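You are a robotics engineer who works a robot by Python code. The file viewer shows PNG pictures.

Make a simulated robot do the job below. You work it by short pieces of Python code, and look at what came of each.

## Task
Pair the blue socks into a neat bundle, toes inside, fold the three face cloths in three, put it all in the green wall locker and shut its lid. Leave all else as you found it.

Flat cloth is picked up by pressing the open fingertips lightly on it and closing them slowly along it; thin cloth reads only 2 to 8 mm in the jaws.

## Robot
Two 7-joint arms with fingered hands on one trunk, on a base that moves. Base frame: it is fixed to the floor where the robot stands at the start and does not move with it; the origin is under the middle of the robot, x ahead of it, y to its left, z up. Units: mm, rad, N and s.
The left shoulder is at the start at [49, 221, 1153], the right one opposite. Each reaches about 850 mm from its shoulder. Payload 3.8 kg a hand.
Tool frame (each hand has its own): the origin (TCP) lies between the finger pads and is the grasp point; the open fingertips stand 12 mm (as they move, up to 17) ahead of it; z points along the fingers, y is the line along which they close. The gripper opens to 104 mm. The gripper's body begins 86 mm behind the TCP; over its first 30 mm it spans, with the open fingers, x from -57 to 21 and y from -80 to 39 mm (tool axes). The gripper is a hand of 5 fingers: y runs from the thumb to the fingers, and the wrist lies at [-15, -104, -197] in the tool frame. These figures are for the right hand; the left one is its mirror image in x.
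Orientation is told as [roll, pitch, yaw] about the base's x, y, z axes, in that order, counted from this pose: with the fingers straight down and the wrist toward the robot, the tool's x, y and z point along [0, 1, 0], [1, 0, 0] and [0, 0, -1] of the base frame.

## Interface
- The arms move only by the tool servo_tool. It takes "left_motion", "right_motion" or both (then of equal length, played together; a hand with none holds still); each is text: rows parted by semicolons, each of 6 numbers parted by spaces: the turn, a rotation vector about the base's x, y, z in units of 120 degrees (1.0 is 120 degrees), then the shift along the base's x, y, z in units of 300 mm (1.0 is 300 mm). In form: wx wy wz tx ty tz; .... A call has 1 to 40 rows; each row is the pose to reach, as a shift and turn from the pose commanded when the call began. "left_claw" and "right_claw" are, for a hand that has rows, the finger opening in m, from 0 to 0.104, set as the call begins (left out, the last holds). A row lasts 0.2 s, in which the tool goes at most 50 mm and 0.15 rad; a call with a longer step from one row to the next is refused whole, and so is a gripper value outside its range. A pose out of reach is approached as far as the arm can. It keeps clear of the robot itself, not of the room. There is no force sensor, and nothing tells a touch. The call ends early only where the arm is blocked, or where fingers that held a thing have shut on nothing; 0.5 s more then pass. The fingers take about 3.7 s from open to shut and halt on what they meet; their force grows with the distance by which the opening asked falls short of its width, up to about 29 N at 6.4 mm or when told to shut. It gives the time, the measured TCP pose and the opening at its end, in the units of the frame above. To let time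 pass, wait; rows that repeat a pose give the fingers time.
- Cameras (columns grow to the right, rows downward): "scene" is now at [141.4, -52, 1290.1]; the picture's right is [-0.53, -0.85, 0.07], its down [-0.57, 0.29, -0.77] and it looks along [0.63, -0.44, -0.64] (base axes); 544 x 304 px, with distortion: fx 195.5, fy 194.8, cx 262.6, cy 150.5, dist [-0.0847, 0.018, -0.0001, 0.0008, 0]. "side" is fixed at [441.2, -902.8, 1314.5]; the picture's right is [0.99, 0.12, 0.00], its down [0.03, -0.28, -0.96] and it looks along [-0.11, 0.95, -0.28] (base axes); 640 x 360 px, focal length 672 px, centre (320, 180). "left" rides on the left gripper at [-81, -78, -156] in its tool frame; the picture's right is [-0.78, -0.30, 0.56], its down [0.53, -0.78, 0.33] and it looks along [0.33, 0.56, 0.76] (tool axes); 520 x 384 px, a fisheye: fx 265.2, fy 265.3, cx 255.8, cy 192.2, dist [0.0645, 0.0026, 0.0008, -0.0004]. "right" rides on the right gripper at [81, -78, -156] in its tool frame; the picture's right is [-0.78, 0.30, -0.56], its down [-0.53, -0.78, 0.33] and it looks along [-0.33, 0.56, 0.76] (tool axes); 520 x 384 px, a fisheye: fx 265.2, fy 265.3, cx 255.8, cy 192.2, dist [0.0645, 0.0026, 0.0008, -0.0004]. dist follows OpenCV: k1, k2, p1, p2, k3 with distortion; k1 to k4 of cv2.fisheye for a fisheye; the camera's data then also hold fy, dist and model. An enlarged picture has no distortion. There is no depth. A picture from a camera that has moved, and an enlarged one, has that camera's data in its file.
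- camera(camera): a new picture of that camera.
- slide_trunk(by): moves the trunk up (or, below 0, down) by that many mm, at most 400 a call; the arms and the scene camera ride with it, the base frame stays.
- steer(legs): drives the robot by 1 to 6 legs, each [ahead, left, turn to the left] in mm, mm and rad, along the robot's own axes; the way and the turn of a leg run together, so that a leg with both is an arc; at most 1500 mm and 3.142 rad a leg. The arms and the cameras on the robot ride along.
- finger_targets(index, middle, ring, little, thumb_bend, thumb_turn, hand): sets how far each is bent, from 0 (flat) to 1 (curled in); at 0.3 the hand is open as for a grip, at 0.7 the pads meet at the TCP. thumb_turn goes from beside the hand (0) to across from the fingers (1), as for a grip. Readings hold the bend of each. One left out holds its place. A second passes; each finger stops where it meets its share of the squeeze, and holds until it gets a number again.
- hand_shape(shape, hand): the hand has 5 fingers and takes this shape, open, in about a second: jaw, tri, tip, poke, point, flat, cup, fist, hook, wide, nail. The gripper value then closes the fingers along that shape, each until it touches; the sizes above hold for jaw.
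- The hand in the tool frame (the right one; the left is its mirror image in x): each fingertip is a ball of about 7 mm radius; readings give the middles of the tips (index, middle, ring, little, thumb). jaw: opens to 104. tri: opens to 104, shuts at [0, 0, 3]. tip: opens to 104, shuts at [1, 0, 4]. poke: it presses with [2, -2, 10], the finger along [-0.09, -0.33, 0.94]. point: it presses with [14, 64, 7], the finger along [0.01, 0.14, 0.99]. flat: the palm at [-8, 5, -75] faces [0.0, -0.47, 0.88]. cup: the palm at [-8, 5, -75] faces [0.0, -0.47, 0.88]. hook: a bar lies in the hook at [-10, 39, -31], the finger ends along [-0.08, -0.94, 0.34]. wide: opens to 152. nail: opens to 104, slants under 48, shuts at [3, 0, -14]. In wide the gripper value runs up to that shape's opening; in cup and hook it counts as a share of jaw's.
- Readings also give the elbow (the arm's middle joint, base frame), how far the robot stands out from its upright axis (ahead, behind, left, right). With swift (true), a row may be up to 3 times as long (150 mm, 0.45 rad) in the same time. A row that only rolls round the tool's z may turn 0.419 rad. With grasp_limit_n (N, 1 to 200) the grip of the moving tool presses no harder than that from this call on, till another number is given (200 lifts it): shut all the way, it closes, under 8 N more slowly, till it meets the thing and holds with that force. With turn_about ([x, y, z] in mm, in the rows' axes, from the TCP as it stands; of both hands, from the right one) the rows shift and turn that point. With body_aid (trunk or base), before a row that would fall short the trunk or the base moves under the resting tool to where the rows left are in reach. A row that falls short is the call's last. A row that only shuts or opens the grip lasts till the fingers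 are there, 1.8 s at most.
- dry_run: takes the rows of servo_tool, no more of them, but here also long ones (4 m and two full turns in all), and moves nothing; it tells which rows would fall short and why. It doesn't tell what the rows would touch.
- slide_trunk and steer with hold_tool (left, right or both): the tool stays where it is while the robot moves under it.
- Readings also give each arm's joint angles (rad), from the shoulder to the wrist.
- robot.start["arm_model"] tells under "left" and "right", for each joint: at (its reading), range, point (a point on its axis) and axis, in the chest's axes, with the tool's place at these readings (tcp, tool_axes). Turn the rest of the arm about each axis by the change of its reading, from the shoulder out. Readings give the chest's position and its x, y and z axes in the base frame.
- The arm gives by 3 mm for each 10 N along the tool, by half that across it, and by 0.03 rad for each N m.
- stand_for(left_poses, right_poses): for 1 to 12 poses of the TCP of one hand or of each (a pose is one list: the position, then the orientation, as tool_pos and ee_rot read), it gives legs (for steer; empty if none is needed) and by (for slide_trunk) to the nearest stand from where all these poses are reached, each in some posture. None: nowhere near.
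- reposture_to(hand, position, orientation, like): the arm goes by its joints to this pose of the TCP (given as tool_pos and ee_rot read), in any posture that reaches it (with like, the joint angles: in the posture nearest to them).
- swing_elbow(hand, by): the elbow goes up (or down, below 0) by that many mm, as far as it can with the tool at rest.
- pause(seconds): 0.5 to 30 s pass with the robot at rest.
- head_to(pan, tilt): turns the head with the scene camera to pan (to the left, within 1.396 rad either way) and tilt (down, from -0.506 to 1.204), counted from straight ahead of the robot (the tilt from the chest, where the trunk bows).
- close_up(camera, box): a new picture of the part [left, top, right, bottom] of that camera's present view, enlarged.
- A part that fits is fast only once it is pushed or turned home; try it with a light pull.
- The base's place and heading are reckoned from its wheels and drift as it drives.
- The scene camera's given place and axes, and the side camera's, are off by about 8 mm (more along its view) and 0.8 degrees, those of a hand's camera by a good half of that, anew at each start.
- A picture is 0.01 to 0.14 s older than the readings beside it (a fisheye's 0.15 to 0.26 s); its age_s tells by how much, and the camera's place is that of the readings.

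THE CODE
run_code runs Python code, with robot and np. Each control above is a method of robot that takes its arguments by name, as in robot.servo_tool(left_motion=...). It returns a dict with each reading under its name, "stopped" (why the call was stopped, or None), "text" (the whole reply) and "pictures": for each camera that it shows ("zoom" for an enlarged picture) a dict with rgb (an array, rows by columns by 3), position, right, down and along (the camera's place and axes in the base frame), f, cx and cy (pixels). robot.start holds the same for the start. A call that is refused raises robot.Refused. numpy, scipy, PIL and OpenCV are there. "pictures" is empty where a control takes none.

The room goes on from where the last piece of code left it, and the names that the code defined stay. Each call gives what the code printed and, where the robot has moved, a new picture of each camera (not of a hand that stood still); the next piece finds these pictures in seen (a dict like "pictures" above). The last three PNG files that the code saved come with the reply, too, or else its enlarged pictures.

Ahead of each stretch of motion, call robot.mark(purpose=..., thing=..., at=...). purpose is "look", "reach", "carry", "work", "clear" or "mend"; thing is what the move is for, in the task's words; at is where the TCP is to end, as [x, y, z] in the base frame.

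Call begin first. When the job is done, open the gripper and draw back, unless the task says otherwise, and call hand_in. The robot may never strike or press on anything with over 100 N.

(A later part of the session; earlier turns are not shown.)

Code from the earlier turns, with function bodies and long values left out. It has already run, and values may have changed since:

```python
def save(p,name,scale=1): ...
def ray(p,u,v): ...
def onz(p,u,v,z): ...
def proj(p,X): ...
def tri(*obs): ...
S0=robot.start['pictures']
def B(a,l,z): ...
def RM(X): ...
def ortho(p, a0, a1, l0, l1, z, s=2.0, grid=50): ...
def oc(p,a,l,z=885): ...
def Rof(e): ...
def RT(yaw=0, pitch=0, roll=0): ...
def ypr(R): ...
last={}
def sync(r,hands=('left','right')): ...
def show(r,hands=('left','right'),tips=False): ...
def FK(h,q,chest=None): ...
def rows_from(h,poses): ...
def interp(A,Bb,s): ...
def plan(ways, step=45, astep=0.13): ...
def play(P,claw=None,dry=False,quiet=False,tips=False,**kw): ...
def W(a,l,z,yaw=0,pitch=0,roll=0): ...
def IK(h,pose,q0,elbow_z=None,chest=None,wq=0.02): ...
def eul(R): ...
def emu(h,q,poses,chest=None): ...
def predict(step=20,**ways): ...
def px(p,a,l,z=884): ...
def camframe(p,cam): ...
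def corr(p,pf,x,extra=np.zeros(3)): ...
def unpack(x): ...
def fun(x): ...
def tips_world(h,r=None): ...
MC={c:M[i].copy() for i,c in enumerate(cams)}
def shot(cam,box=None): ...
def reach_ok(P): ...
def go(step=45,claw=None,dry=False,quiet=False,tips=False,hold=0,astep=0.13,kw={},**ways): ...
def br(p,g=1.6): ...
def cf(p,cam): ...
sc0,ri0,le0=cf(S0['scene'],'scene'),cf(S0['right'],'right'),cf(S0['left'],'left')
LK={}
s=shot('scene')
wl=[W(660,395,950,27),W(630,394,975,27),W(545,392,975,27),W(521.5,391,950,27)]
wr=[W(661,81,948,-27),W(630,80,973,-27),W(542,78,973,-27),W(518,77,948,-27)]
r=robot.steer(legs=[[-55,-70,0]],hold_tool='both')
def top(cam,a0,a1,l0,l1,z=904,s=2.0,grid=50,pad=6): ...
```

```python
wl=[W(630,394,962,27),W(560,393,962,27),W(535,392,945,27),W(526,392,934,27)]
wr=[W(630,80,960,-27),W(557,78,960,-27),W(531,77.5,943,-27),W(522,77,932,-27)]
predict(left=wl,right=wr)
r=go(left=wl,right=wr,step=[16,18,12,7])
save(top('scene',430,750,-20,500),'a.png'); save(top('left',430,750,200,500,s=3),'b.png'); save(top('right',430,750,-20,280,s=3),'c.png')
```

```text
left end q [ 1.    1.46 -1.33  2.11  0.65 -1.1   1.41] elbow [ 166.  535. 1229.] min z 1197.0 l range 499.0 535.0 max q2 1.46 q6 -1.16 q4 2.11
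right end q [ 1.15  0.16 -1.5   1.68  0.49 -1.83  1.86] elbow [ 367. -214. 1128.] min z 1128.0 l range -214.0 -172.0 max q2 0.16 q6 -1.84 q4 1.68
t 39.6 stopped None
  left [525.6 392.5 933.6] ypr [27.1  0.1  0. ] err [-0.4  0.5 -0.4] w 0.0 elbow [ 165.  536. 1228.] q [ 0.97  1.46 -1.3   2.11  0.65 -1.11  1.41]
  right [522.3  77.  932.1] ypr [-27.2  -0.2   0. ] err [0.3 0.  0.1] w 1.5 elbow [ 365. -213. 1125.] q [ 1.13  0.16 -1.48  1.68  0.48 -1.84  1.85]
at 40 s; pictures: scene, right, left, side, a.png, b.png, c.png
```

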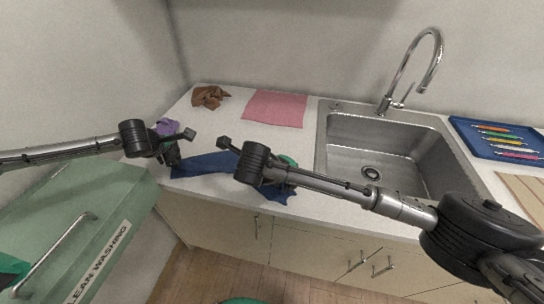

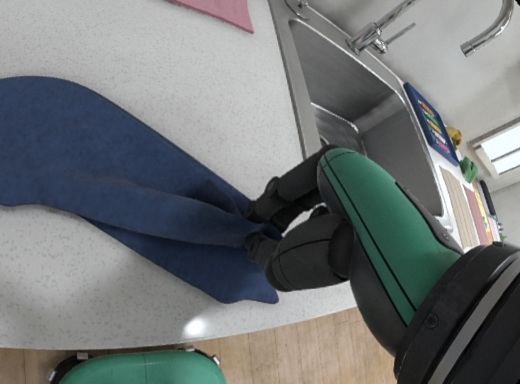

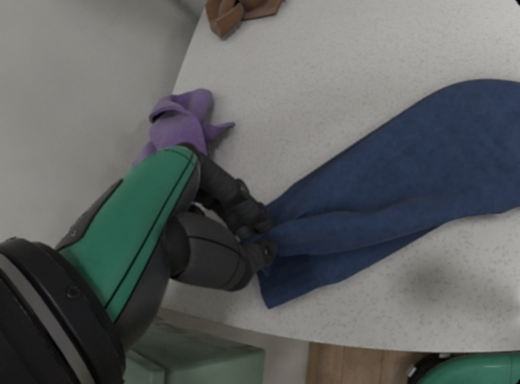

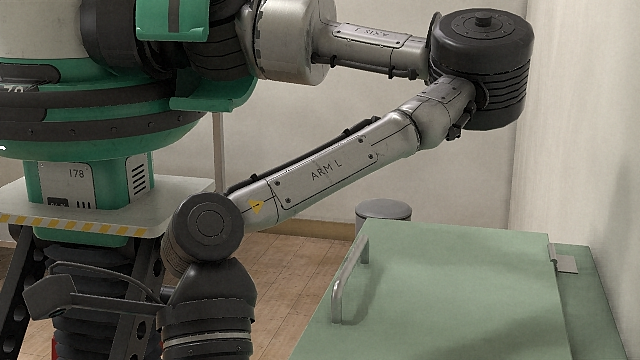

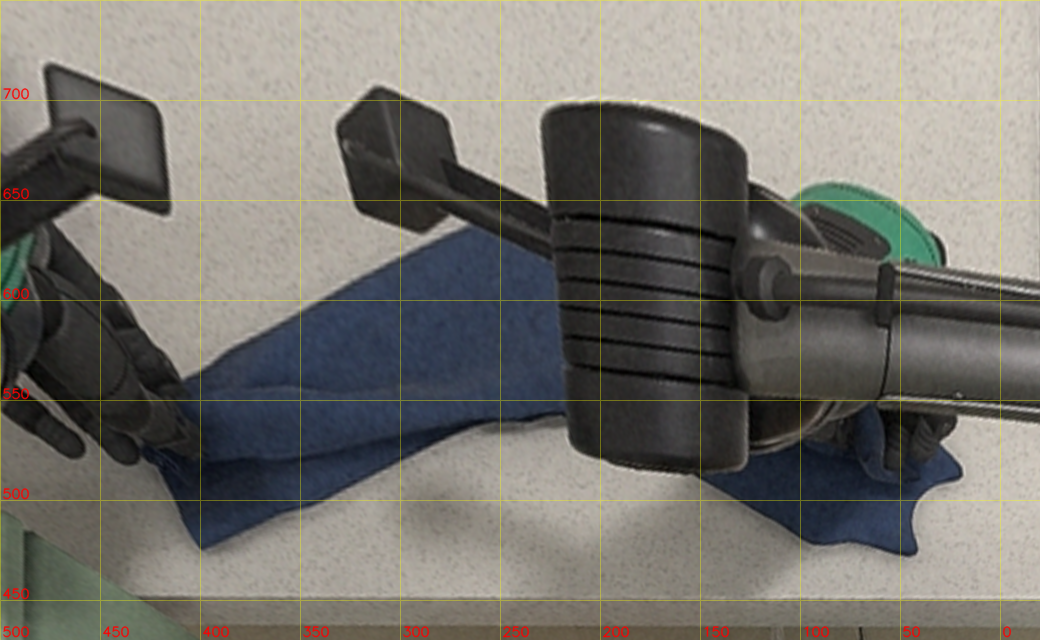

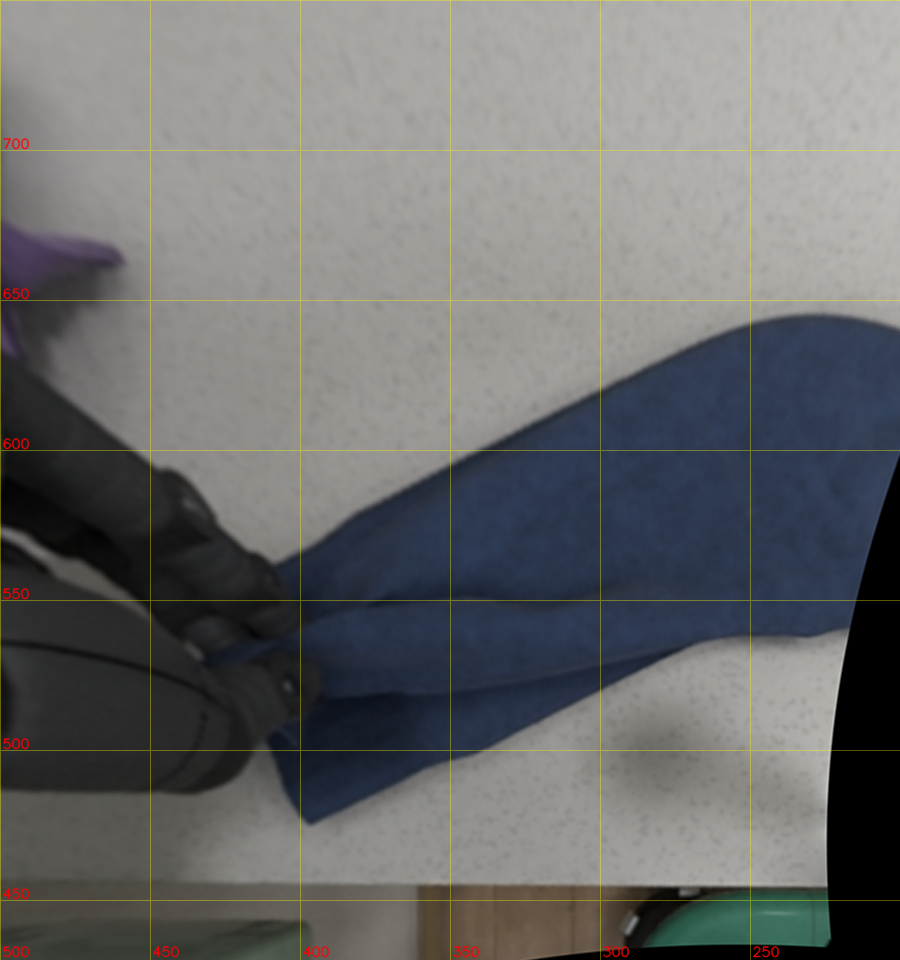

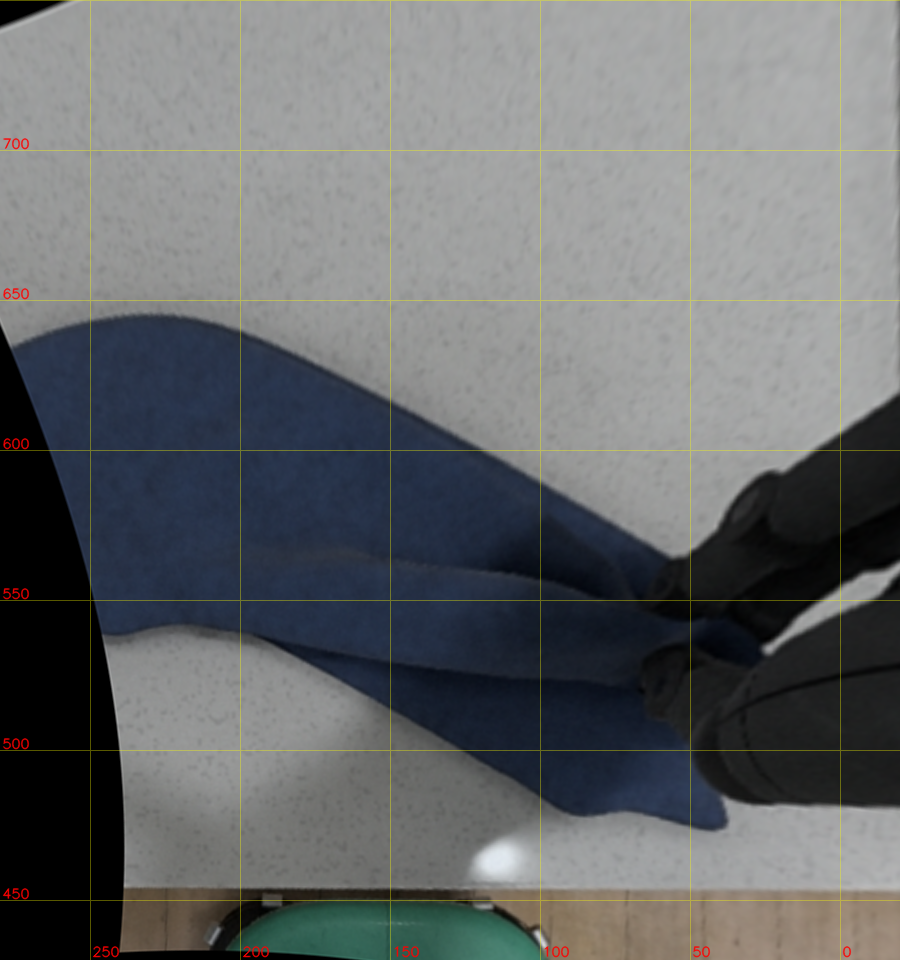

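```python
r=go(left=[W(522,392,923.5,27)],right=[W(517,77,922,-27)],step=5)
robot.mark(purpose='clear',thing='blue socks',at=B(522,392,950).tolist())
r=go(left=[W(522,392,923.5,27)],right=[W(517,77,922,-27)],claw=62,hold=6,tips=True)
save(np.hstack([br(shot('left',[190,120,440,370])),br(shot('right',[80,120,330,370]))]),'a.png')
```

```text
t 40.7 stopped None
  left [522.1 391.6 925.1] ypr [27.1  0.   0. ] err [ 0.1 -0.4  1.6] w 0.0 elbow [ 165.  536. 1227.] q [ 0.95  1.46 -1.31  2.11  0.62 -1.09  1.44]
  right [516.5  76.8 923.6] ypr [-27.2  -0.2   0.1] err [-0.5 -0.2  1.6] w 1.5 elbow [ 363. -213. 1120.] q [ 1.12  0.16 -1.5   1.69  0.46 -1.84  1.86]
t 44.1 stopped None
  left [521.5 392.1 924. ] ypr [27.1  0.1  0. ] err [-0.5  0.1  0.5] w 61.8 elbow [ 165.  536. 1226.] q [ 0.95  1.45 -1.31  2.11  0.62 -1.09  1.44]
    tips [[-5.5, 38.2, 3.9], [12.2, 37.9, 4.4], [26.9, 37.6, 1.4], [42.8, 41.8, -11.2], [-0.7, -39.4, 2.9]] [0.46, 0.47, 0.46, 0.45, 0.46, 0.99]
  right [517.2  77.2 922.3] ypr [-27.2  -0.3   0. ] err [0.2 0.2 0.3] w 61.0 elbow [ 363. -213. 1120.] q [ 1.11  0.16 -1.5   1.68  0.46 -1.84  1.86]
    tips [[6.4, 38.7, 3.8], [-11.3, 37.0, 4.0], [-26.5, 38.7, 0.2], [-43.5, 39.9, -11.5], [0.1, -38.5, 3.1]] [0.47, 0.47, 0.46, 0.46, 0.46, 0.99]
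at 44 s; pictures: scene, right, left, side, a.png
```

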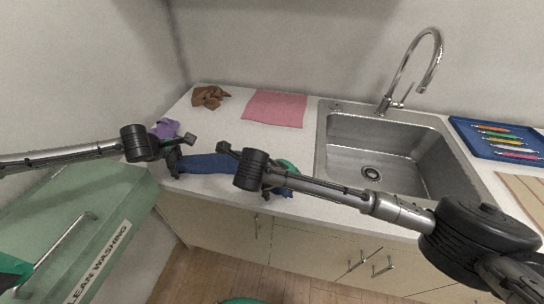

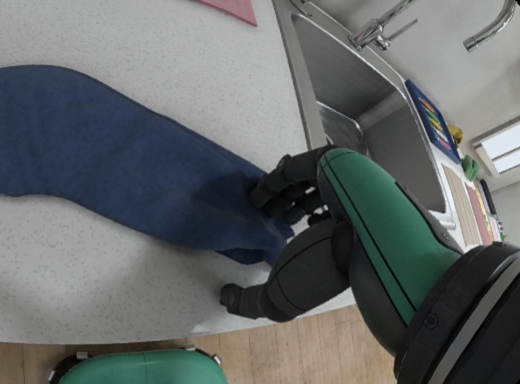

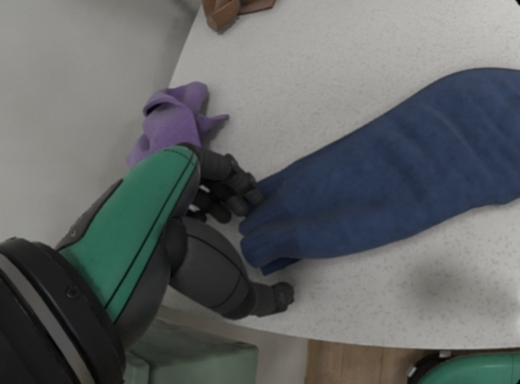

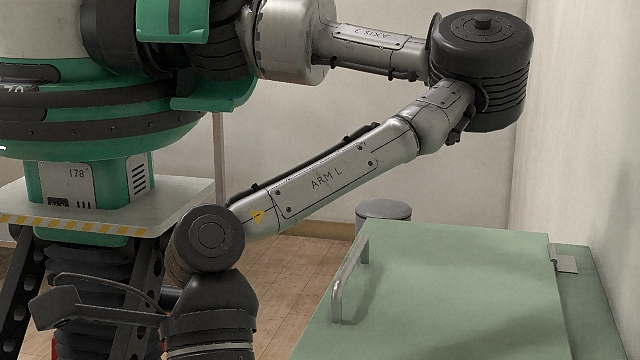

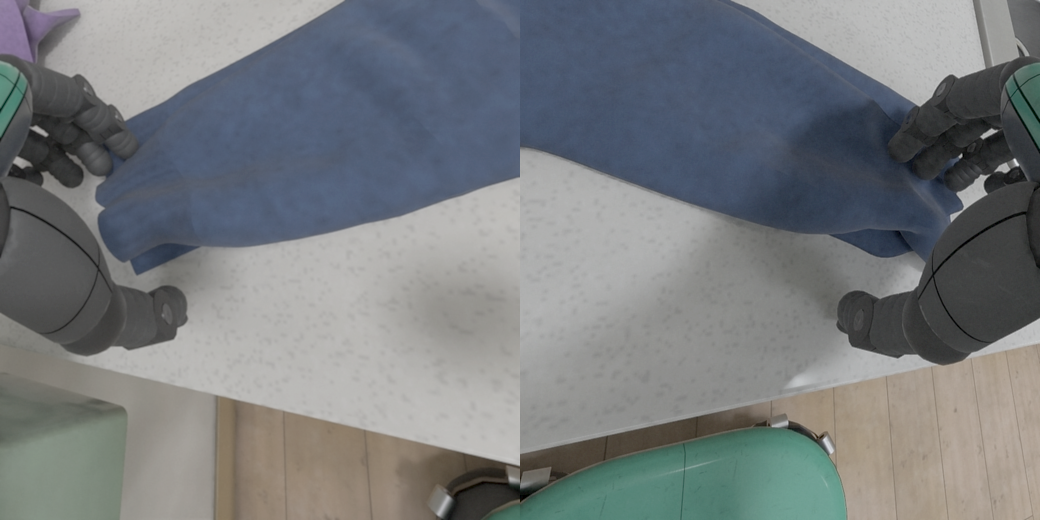

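```python
wl=[W(522,392,960,27),W(540,410,1030,-30)]
wr=[W(517,77,958,-27),W(520,50,1000,45)]
predict(left=wl,right=wr)
predict(left=wl+[W(530,395,925,-62)],right=wr+[W(520,55,925,62)])
predict(right=wr+[W(520,55,925,62),W(560,170,1020,80),W(570,290,940,100)])
go(left=wl,right=wr,step=[18,30],dry=True)
```

```text
left end q [ 1.11  1.59 -1.16  1.87  1.73 -0.85 -0.3 ] elbow [ 136.  542. 1258.] min z 1232.0 l range 537.0 542.0 max q2 1.63 q6 -1.15 q4 2.16
right end q [ 1.31  0.63 -1.43  1.98  0.98 -1.08  0.61] elbow [ 346. -344. 1186.] min z 1126.0 l range -344.0 -214.0 max q2 0.63 q6 -1.9 q4 2.0
left end q [ 0.99  1.39 -1.25  1.59  2.07 -0.93 -1.16] elbow [ 182.  531. 1219.] min z 1219.0 l range 531.0 542.0 max q2 1.63 q6 -1.15 q4 2.16
right end q [ 1.22  0.61 -1.52  1.81  1.12 -0.84  0.16] elbow [ 341. -338. 1163.] min z 1126.0 l range -345.0 -214.0 max q2 0.63 q6 -1.9 q4 2.0
right end q [ 1.31 -0.55 -1.27  0.21  1.66 -1.11 -1.19] elbow [ 334.  -19. 1198.] min z 1126.0 l range -344.0 -19.0 max q2 0.63 q6 -1.9 q4 2.0
13 rows: every row is in reach
at 44 s; pictures: scene, side
```

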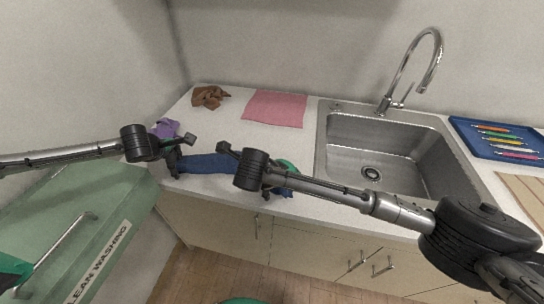

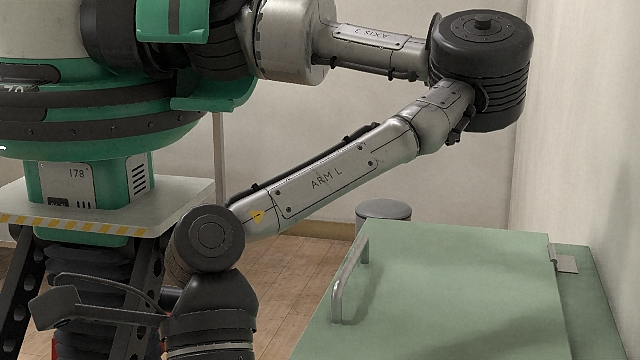

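```python
wl=[W(524,392,950,27),W(600,400,1010,-25)]
predict(left=wl)
r=go(left=wl,right=wr,step=[15,30])
save(top('scene',430,750,-20,500),'a.png'); save(top('left',430,750,200,500,s=3),'b.png'); save(top('right',430,750,-20,280,s=3),'c.png')
```

```text
left end q [ 1.14  1.37 -1.17  1.69  1.57 -0.87 -0.16] elbow [ 191.  530. 1230.] min z 1230.0 l range 530.0 538.0 max q2 1.5 q6 -1.13 q4 2.14
t 47.9 stopped None
  left [ 599.1  400.9 1009.6] ypr [-25.1  -0.1   0.2] err [-0.9  0.9 -0.4] w 62.2 elbow [ 190.  530. 1232.] q [ 1.15  1.38 -1.19  1.7   1.57 -0.86 -0.17]
  right [ 520.5   50.4 1000.1] ypr [45.  0.  0.] err [0.5 0.4 0.1] w 61.4 elbow [ 346. -344. 1188.] q [ 1.32  0.63 -1.44  1.98  0.98 -1.07  0.61]
at 48 s; pictures: scene, right, left, side, a.png, b.png, c.png
```

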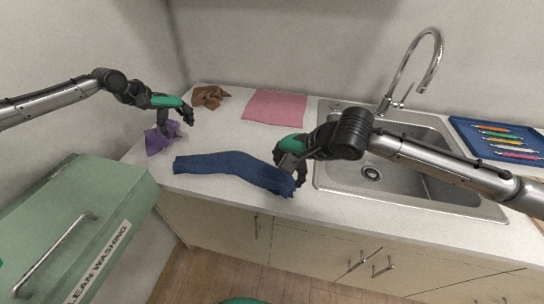

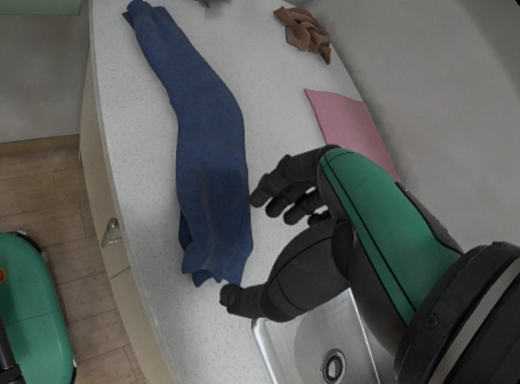

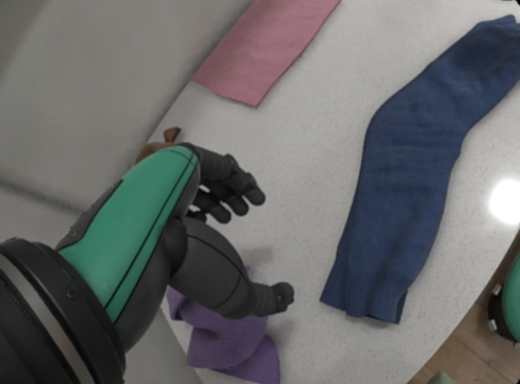

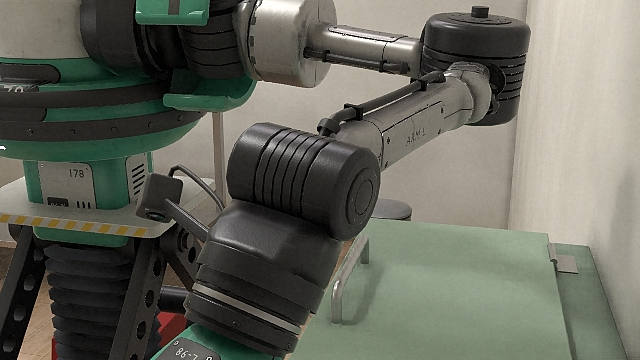

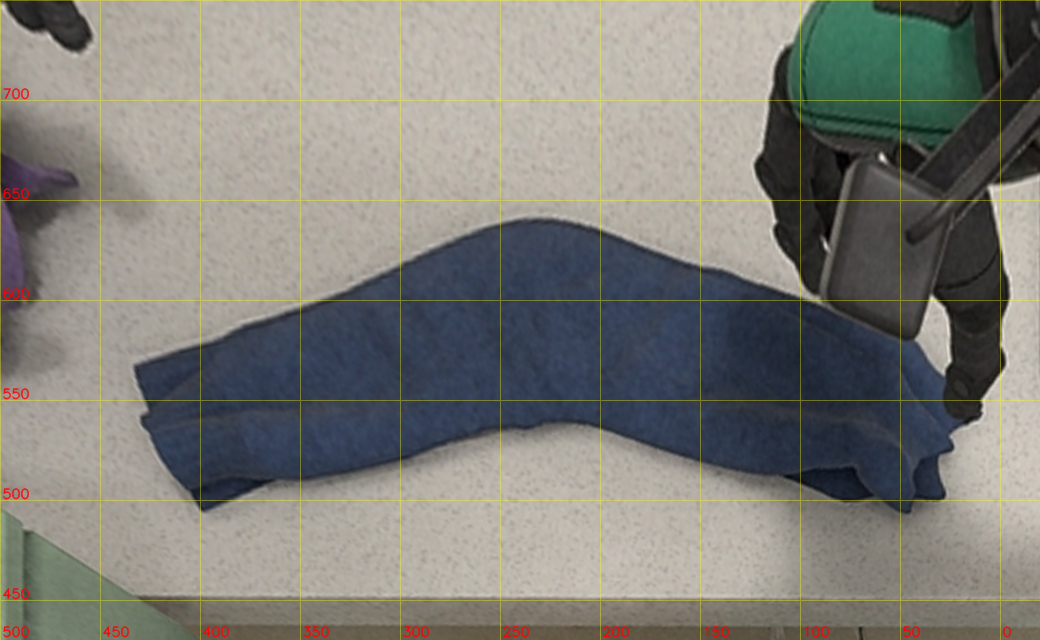

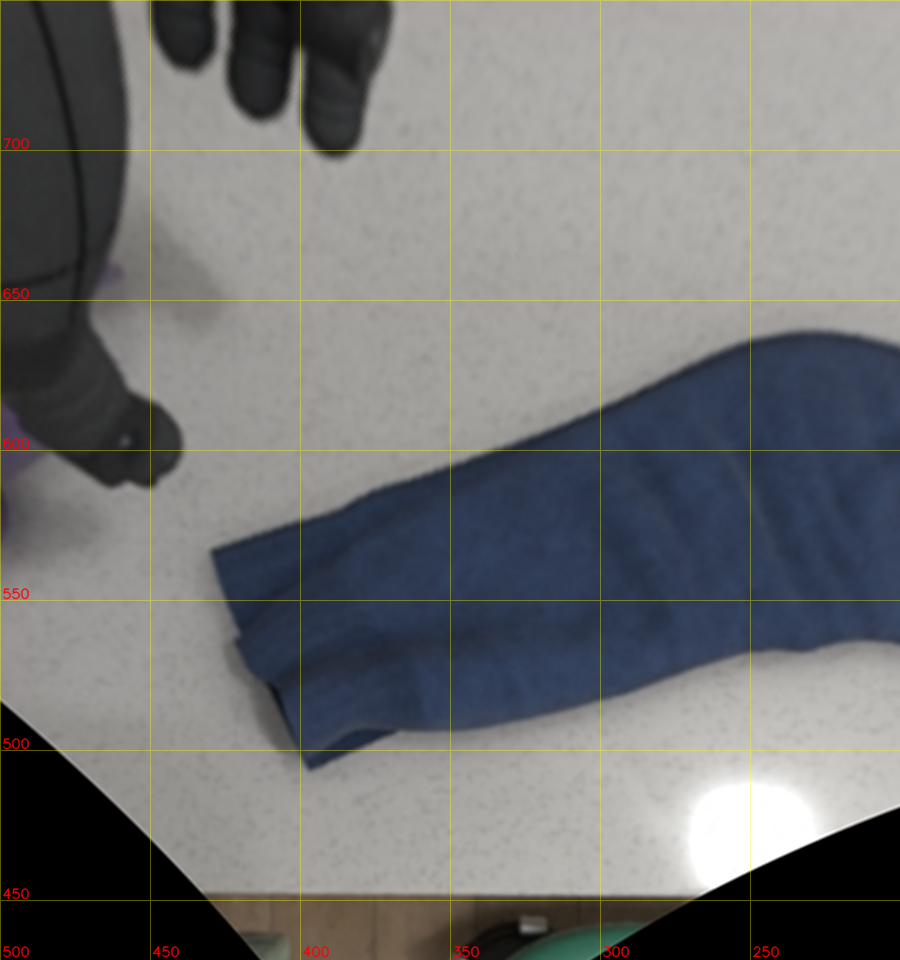

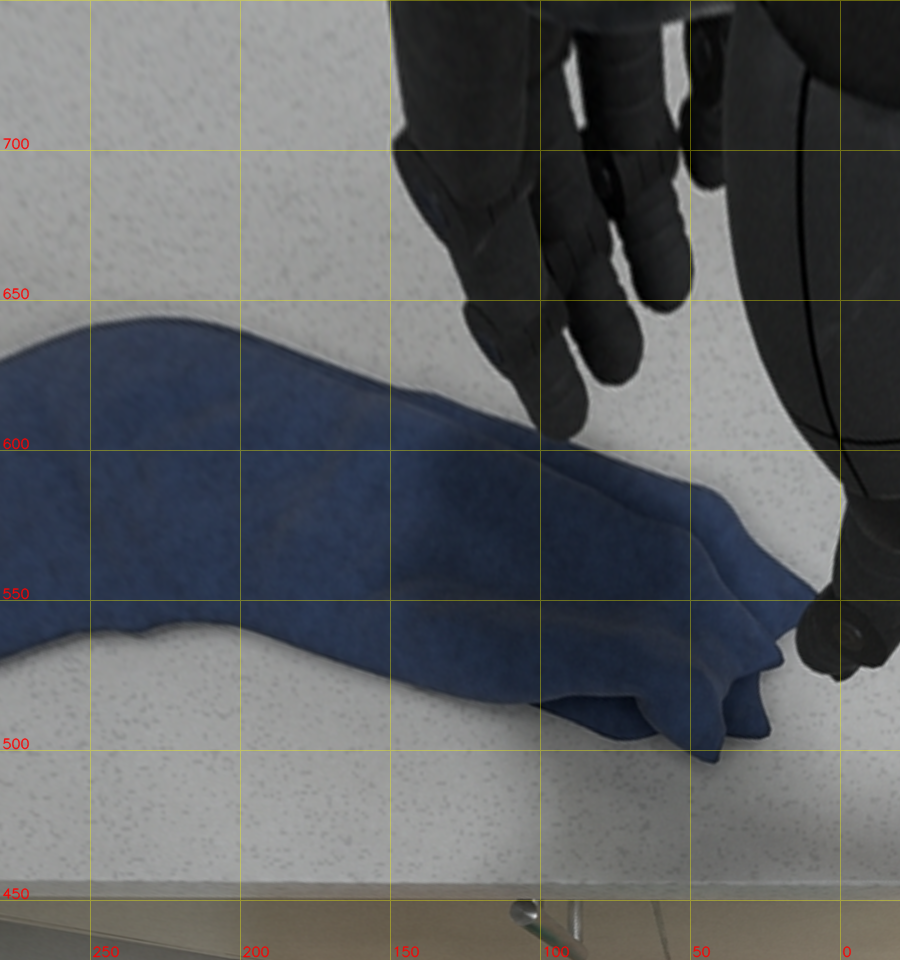

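```python
def yd(yaw): return np.array([np.cos(np.radians(yaw)),np.sin(np.radians(yaw))])
c=np.array([541,49.5]); yw=74
robot.mark(purpose='reach',thing='toes of both blue socks',at=B(*c,919).tolist())
r=go(right=[W(*c,945,yw,-4),W(*c,926,yw,-4),W(*c,917.5,yw,-4)],step=[25,10,4.5],claw=54,tips=True)
save(br(shot('right',[120,120,350,350])),'a.png',1.5)
```

```text
t 50.0 stopped None
  right [541.6  50.6 922. ] ypr [73.9 -3.8 -0. ] err [0.6 1.1 4.5] w 53.6 elbow [ 342. -336. 1160.] q [ 1.21  0.6  -1.49  1.66  1.44 -0.77 -0.33]
    tips [[6.4, 33.9, 4.3], [-10.5, 34.4, 4.3], [-26.6, 34.9, -0.2], [-42.7, 37.2, -12.6], [0.2, -34.7, 3.3]] [0.49, 0.49, 0.49, 0.49, 0.5, 1.0]
at 50 s; pictures: scene, right, side, a.png
```

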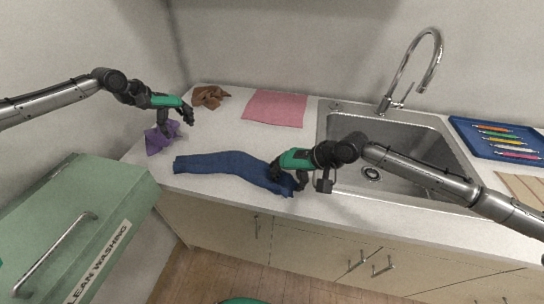

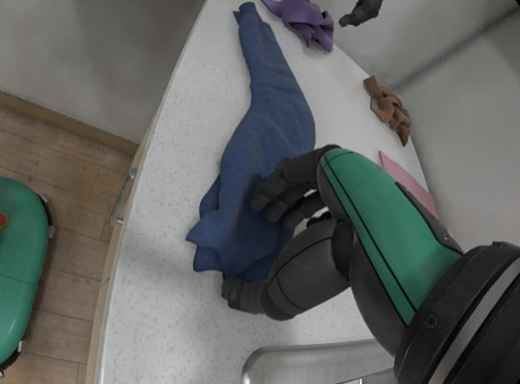

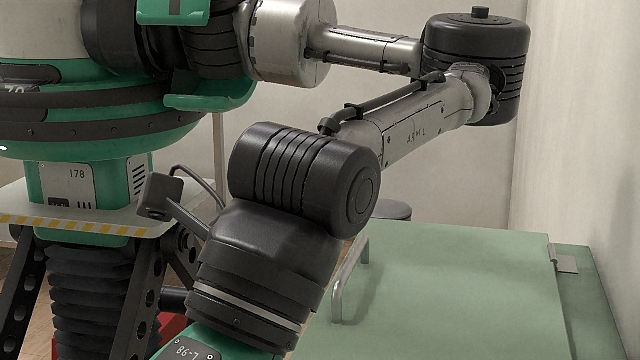

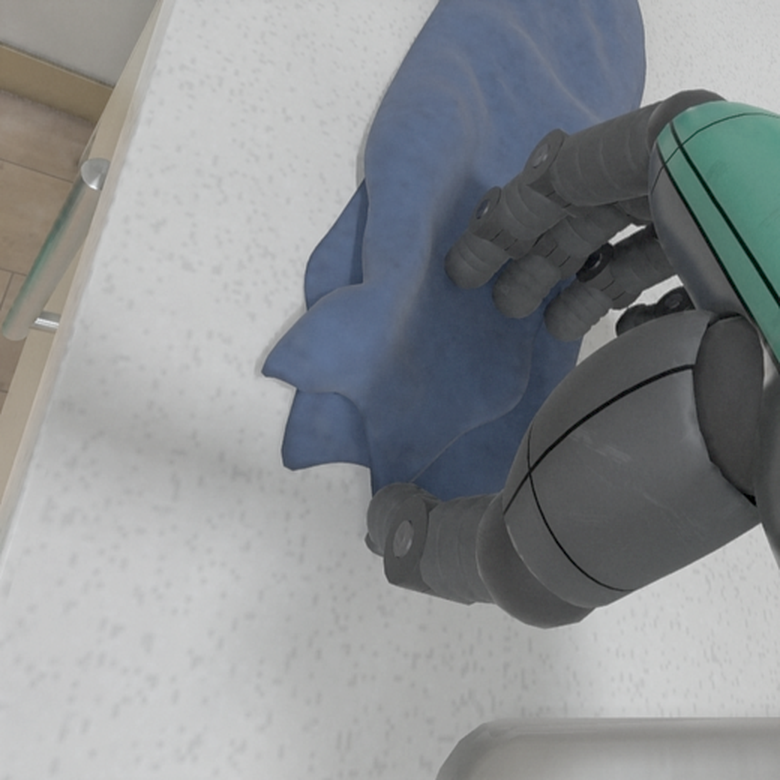

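```python
c2=c+yd(yw)*24
r=go(right=[W(*(c+yd(yw)*2.5),920,yw,-4),W(*c2,921,yw,-4)],step=[4,2.7],claw=0,hold=4,tips=True)
save(br(shot('right',[120,120,350,350])),'a.png',1.5)
save(br(shot('scene',[240,140,330,210])),'b.png',1.5)
```

```text
t 53.0 stopped None
  right [548.1  73.4 923. ] ypr [73.9 -4.1  0. ] err [0.5 0.9 2. ] w 0.0 elbow [ 351. -317. 1157.] q [ 1.22  0.53 -1.49  1.61  1.43 -0.77 -0.31]
    tips [[6.3, 3.8, 4.3], [-11.2, 2.9, 4.6], [-26.4, 0.0, 1.5], [-42.2, 1.8, -11.9], [1.3, -12.7, 3.5]] [0.69, 0.71, 0.72, 0.72, 0.7, 1.0]
at 53 s; pictures: scene, right, side, a.png, b.png
```

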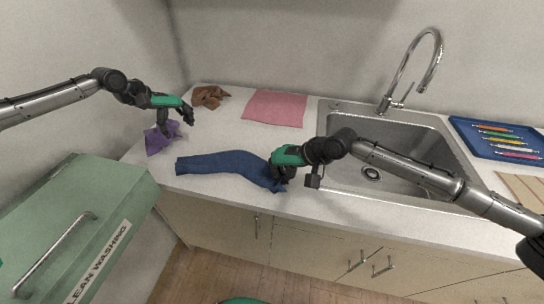

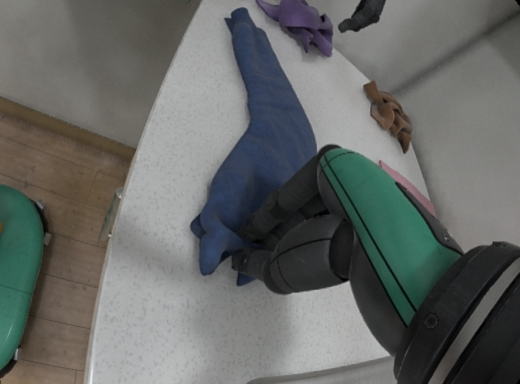

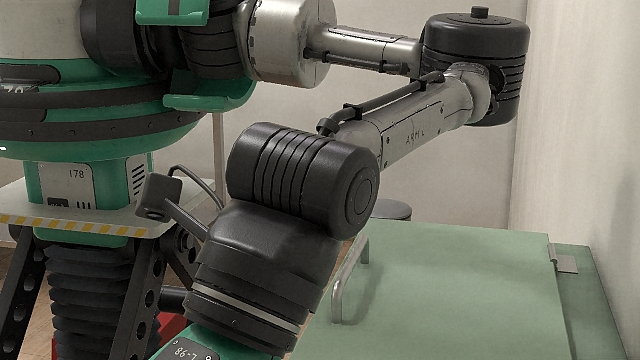

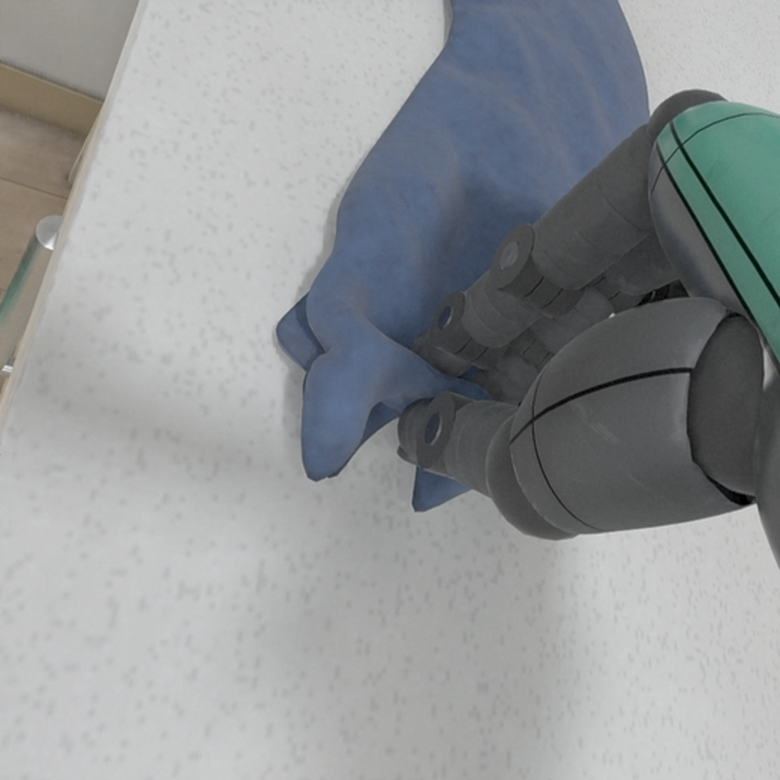

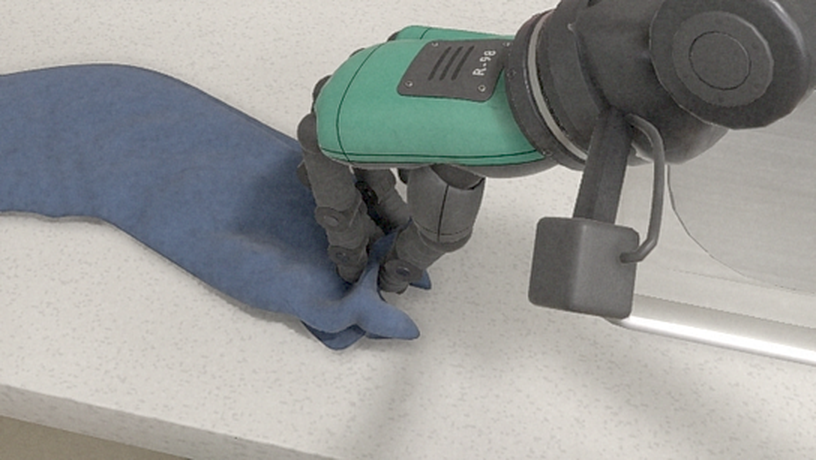

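```python
robot.mark(purpose='work',thing='fold the toes of the blue socks in',at=B(578,205,938).tolist())
r=go(right=[W(551,84,950,75,-2),W(558,112,975,78,2),W(563,135,982,80,5)],step=14)
save(br(shot('right',[120,80,380,340])),'a.png',1.5)
save(br(shot('scene',[165,125,315,215])),'b.png',2)
save(br(shot('left',[330,0,520,190])),'c.png',1.5)
```

```text
t 55.2 stopped None
  right [563.7 135.7 981.2] ypr [80.2  5.1 -0. ] err [ 0.7  0.7 -0.8] w 0.0 elbow [ 389. -232. 1196.] q [ 1.39  0.22 -1.48  1.34  1.53 -1.03 -0.35]
at 56 s; pictures: scene, right, side, a.png, b.png, c.png
```

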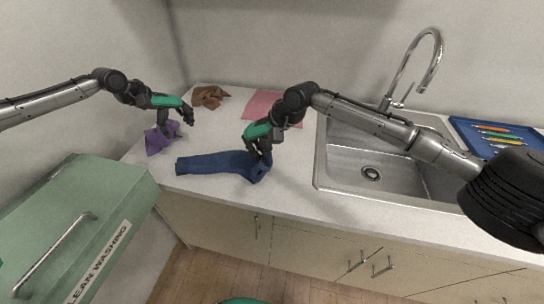

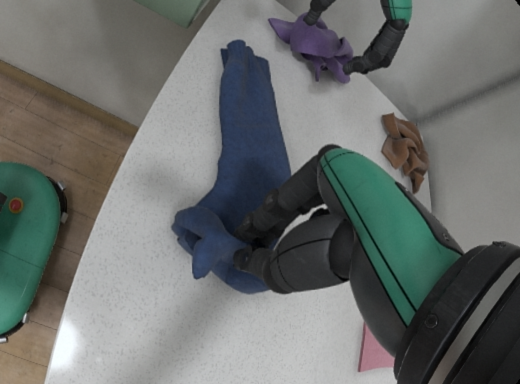

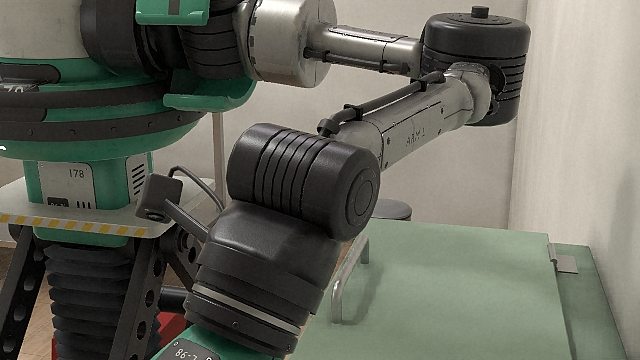

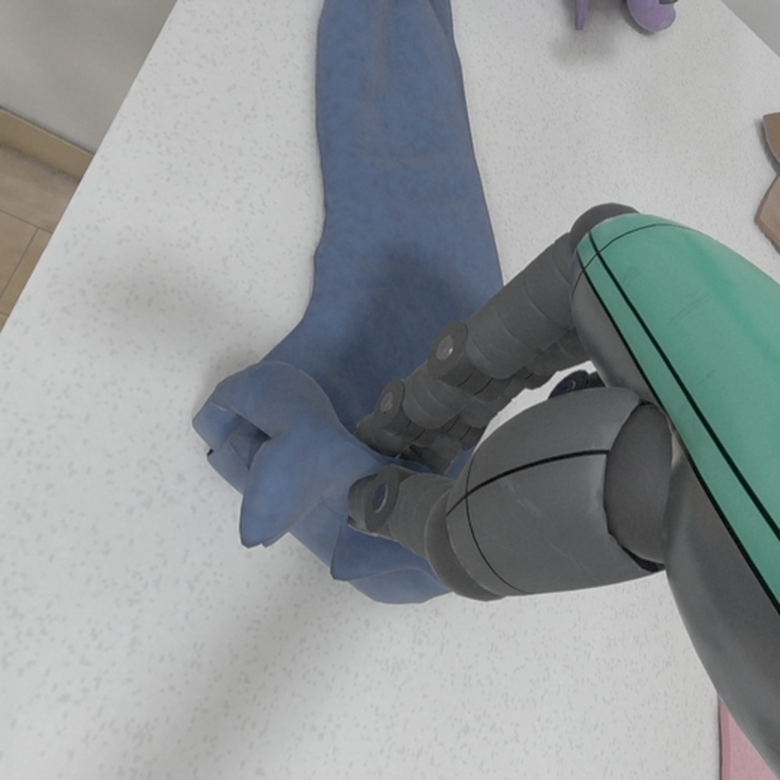

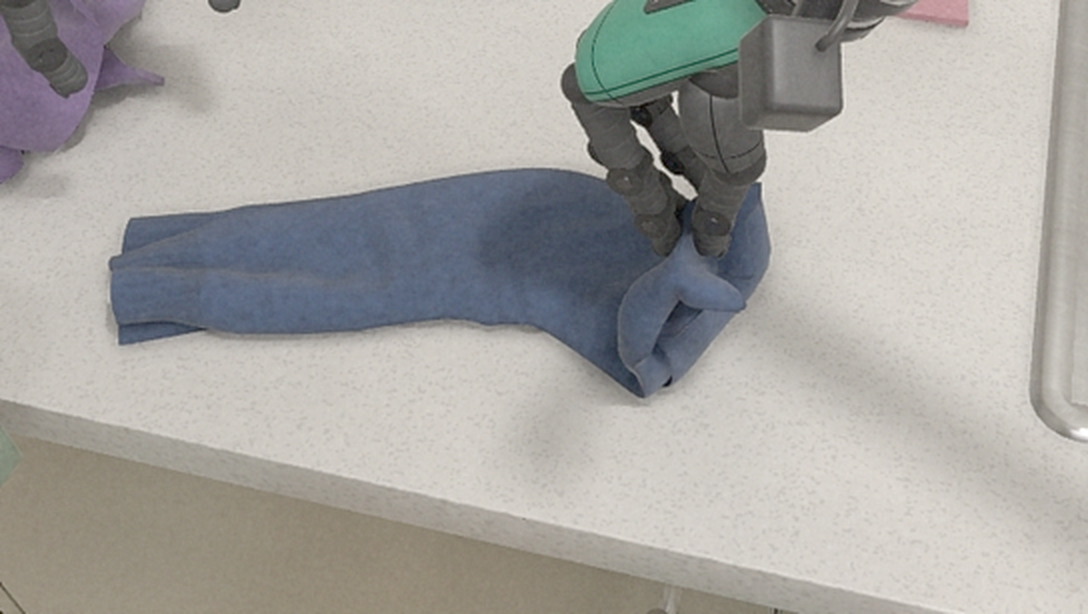

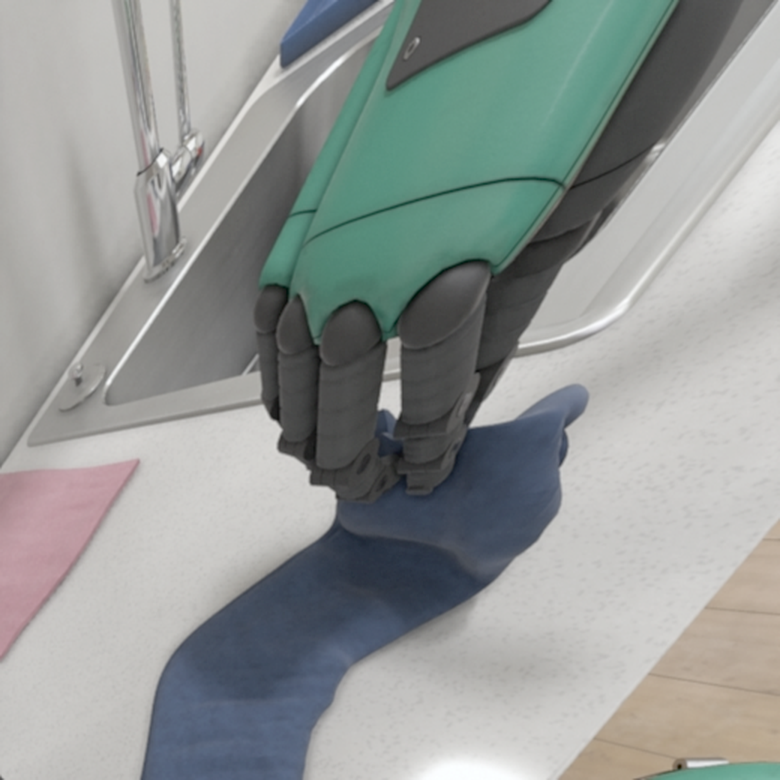

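```python
wr=[W(573,170,980,84,10),W(583,200,962,88,16),W(586,212,945,90,18)]
predict(right=wr)
r=go(right=wr,step=13)
save(top('scene',450,700,50,470,908,2.5),'a.png')
save(br(shot('right',[120,100,380,360])),'b.png',1.5)
save(br(shot('left',[330,30,520,220])),'c.png',1.5)
```

```text
right end q [ 1.42 -0.54 -1.49  0.19  1.62 -1.22 -0.91] elbow [ 339.  -20. 1215.] min z 1201.0 l range -203.0 -20.0 max q2 0.13 q6 -1.22 q4 1.23
DRY: right hand would fall short: row 8 (row 8: joint 2 at its end (1 is at the shoulder); short by 6.0 mm and 0.017 rad; the last pose is in reach with the trunk moved by -50.0 mm; with body_aid the robot looks for a place from which the rows are in reach)
Traceback (most recent call last):
  File "code34", line 3, in <module>
    r=go(right=wr,step=13)
  File "code21", line 17, in go
    if not reach_ok(P): raise RuntimeError('not in reach; nothing moved')
                        ^^^^^^^^^^^^^^^^^^^^^^^^^^^^^^^^^^^^^^^^^^^^^^^^^
RuntimeError: not in reach; nothing moved
at 56 s; pictures: scene, side
```

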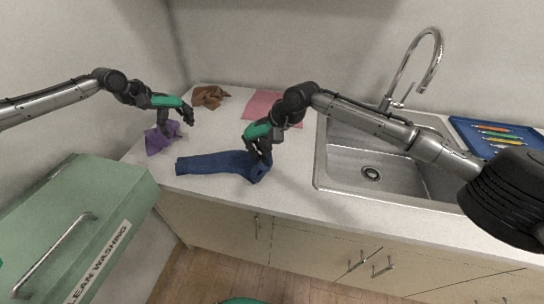

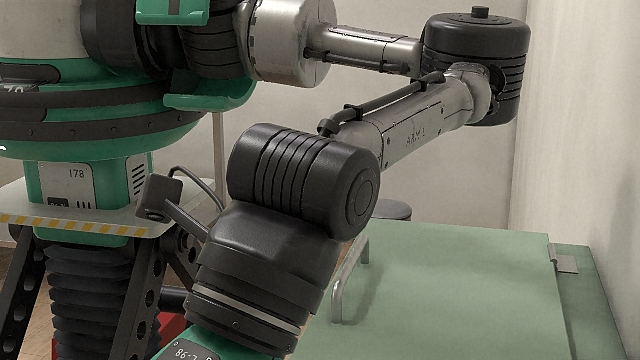

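```python
wr=[W(573,170,980,83,8),W(582,200,962,86,10),W(585,212,945,87,10)]
predict(right=wr)
r=go(right=wr,step=13)
save(top('scene',450,700,50,470,908,2.5),'a.png')
save(br(shot('right',[120,100,380,360])),'b.png',1.5)
save(br(shot('left',[330,30,520,220])),'c.png',1.5)
```

```text
right end q [ 1.37 -0.23 -1.48  0.69  1.6  -1.1  -0.68] elbow [ 376.  -99. 1195.] min z 1195.0 l range -207.0 -99.0 max q2 0.14 q6 -1.11 q4 1.24
t 58.6 stopped None
  right [585.2 212.4 944.7] ypr [86.8 10.   0.2] err [ 0.2  0.4 -0.3] w 0.0 elbow [ 375.  -97. 1193.] q [ 1.36 -0.24 -1.46  0.68  1.58 -1.11 -0.68]
at 59 s; pictures: scene, right, side, a.png, b.png, c.png
```

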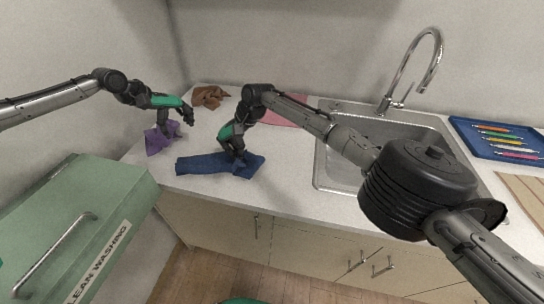

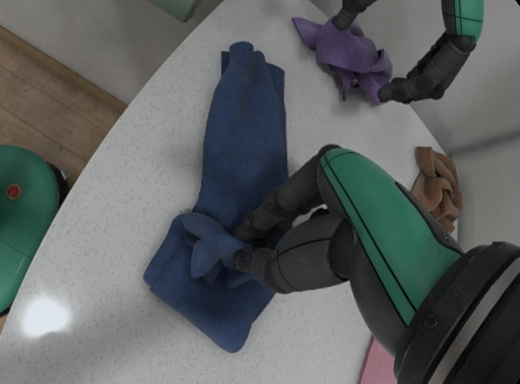

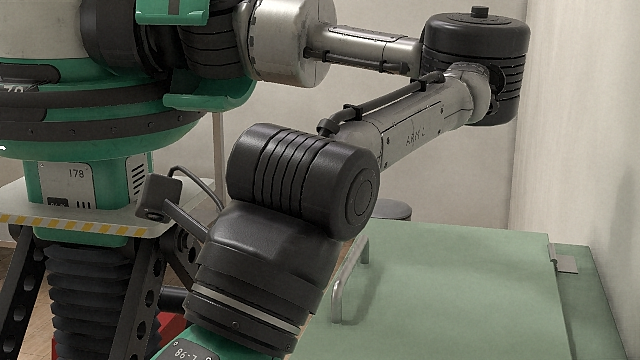

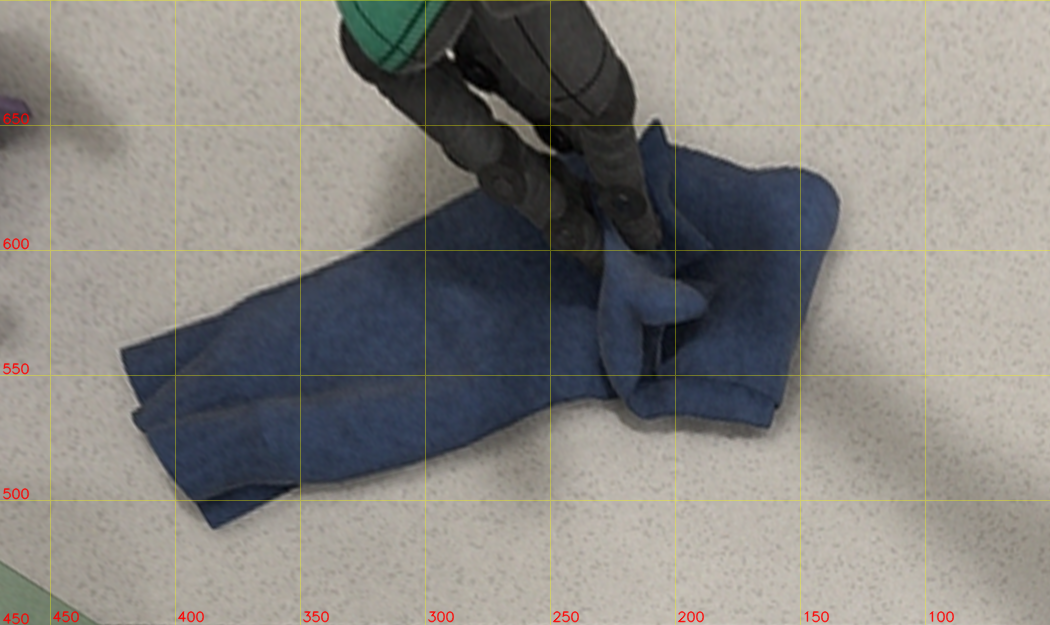

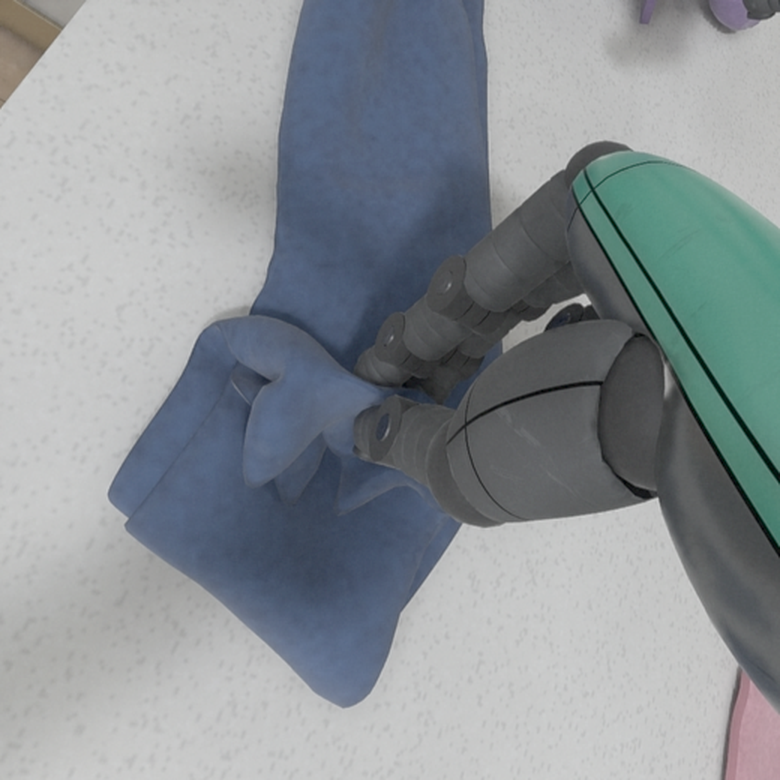

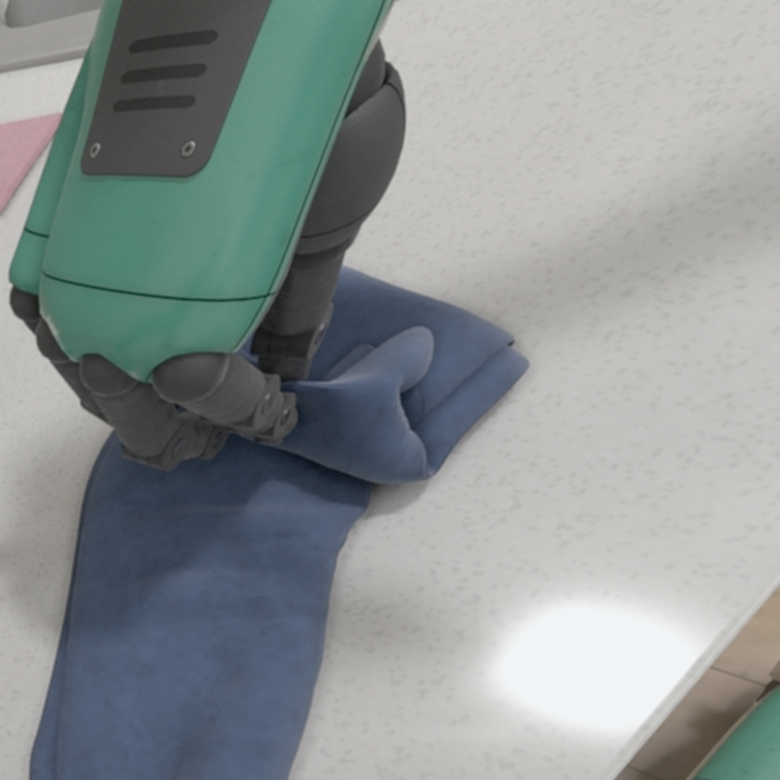

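```python
wr=[W(585,214,937,87,5),W(585,250,936,87,0),W(585,268,945,85,-2),W(580,262,985,80,-2)]
predict(right=wr)
robot.mark(purpose='clear',thing='toes of the blue socks',at=wr[-1][0].tolist())
r=go(right=wr[:1],step=5,quiet=True)
r=go(right=wr[1:],step=[6,10,20],claw=60)
save(top('scene',450,700,50,470,908,2.5),'a.png')
save(br(shot('right',[120,100,380,384])),'b.png',1.5)
save(br(shot('left',[330,30,520,220])),'c.png',1.5)
```

```text
right end q [ 1.36 -0.18 -1.42  0.87  1.55 -0.93 -0.47] elbow [ 380. -115. 1193.] min z 1177.0 l range -118.0 -80.0 max q2 -0.17 q6 -1.04 q4 0.87
t 63.2 stopped None
  right [579.5 262.7 984.5] ypr [80.  -1.8  0.1] err [-0.5  0.7 -0.5] w 58.8 elbow [ 383. -115. 1204.] q [ 1.41 -0.18 -1.51  0.87  1.65 -0.89 -0.47]
at 63 s; pictures: scene, right, side, a.png, b.png, c.png
```

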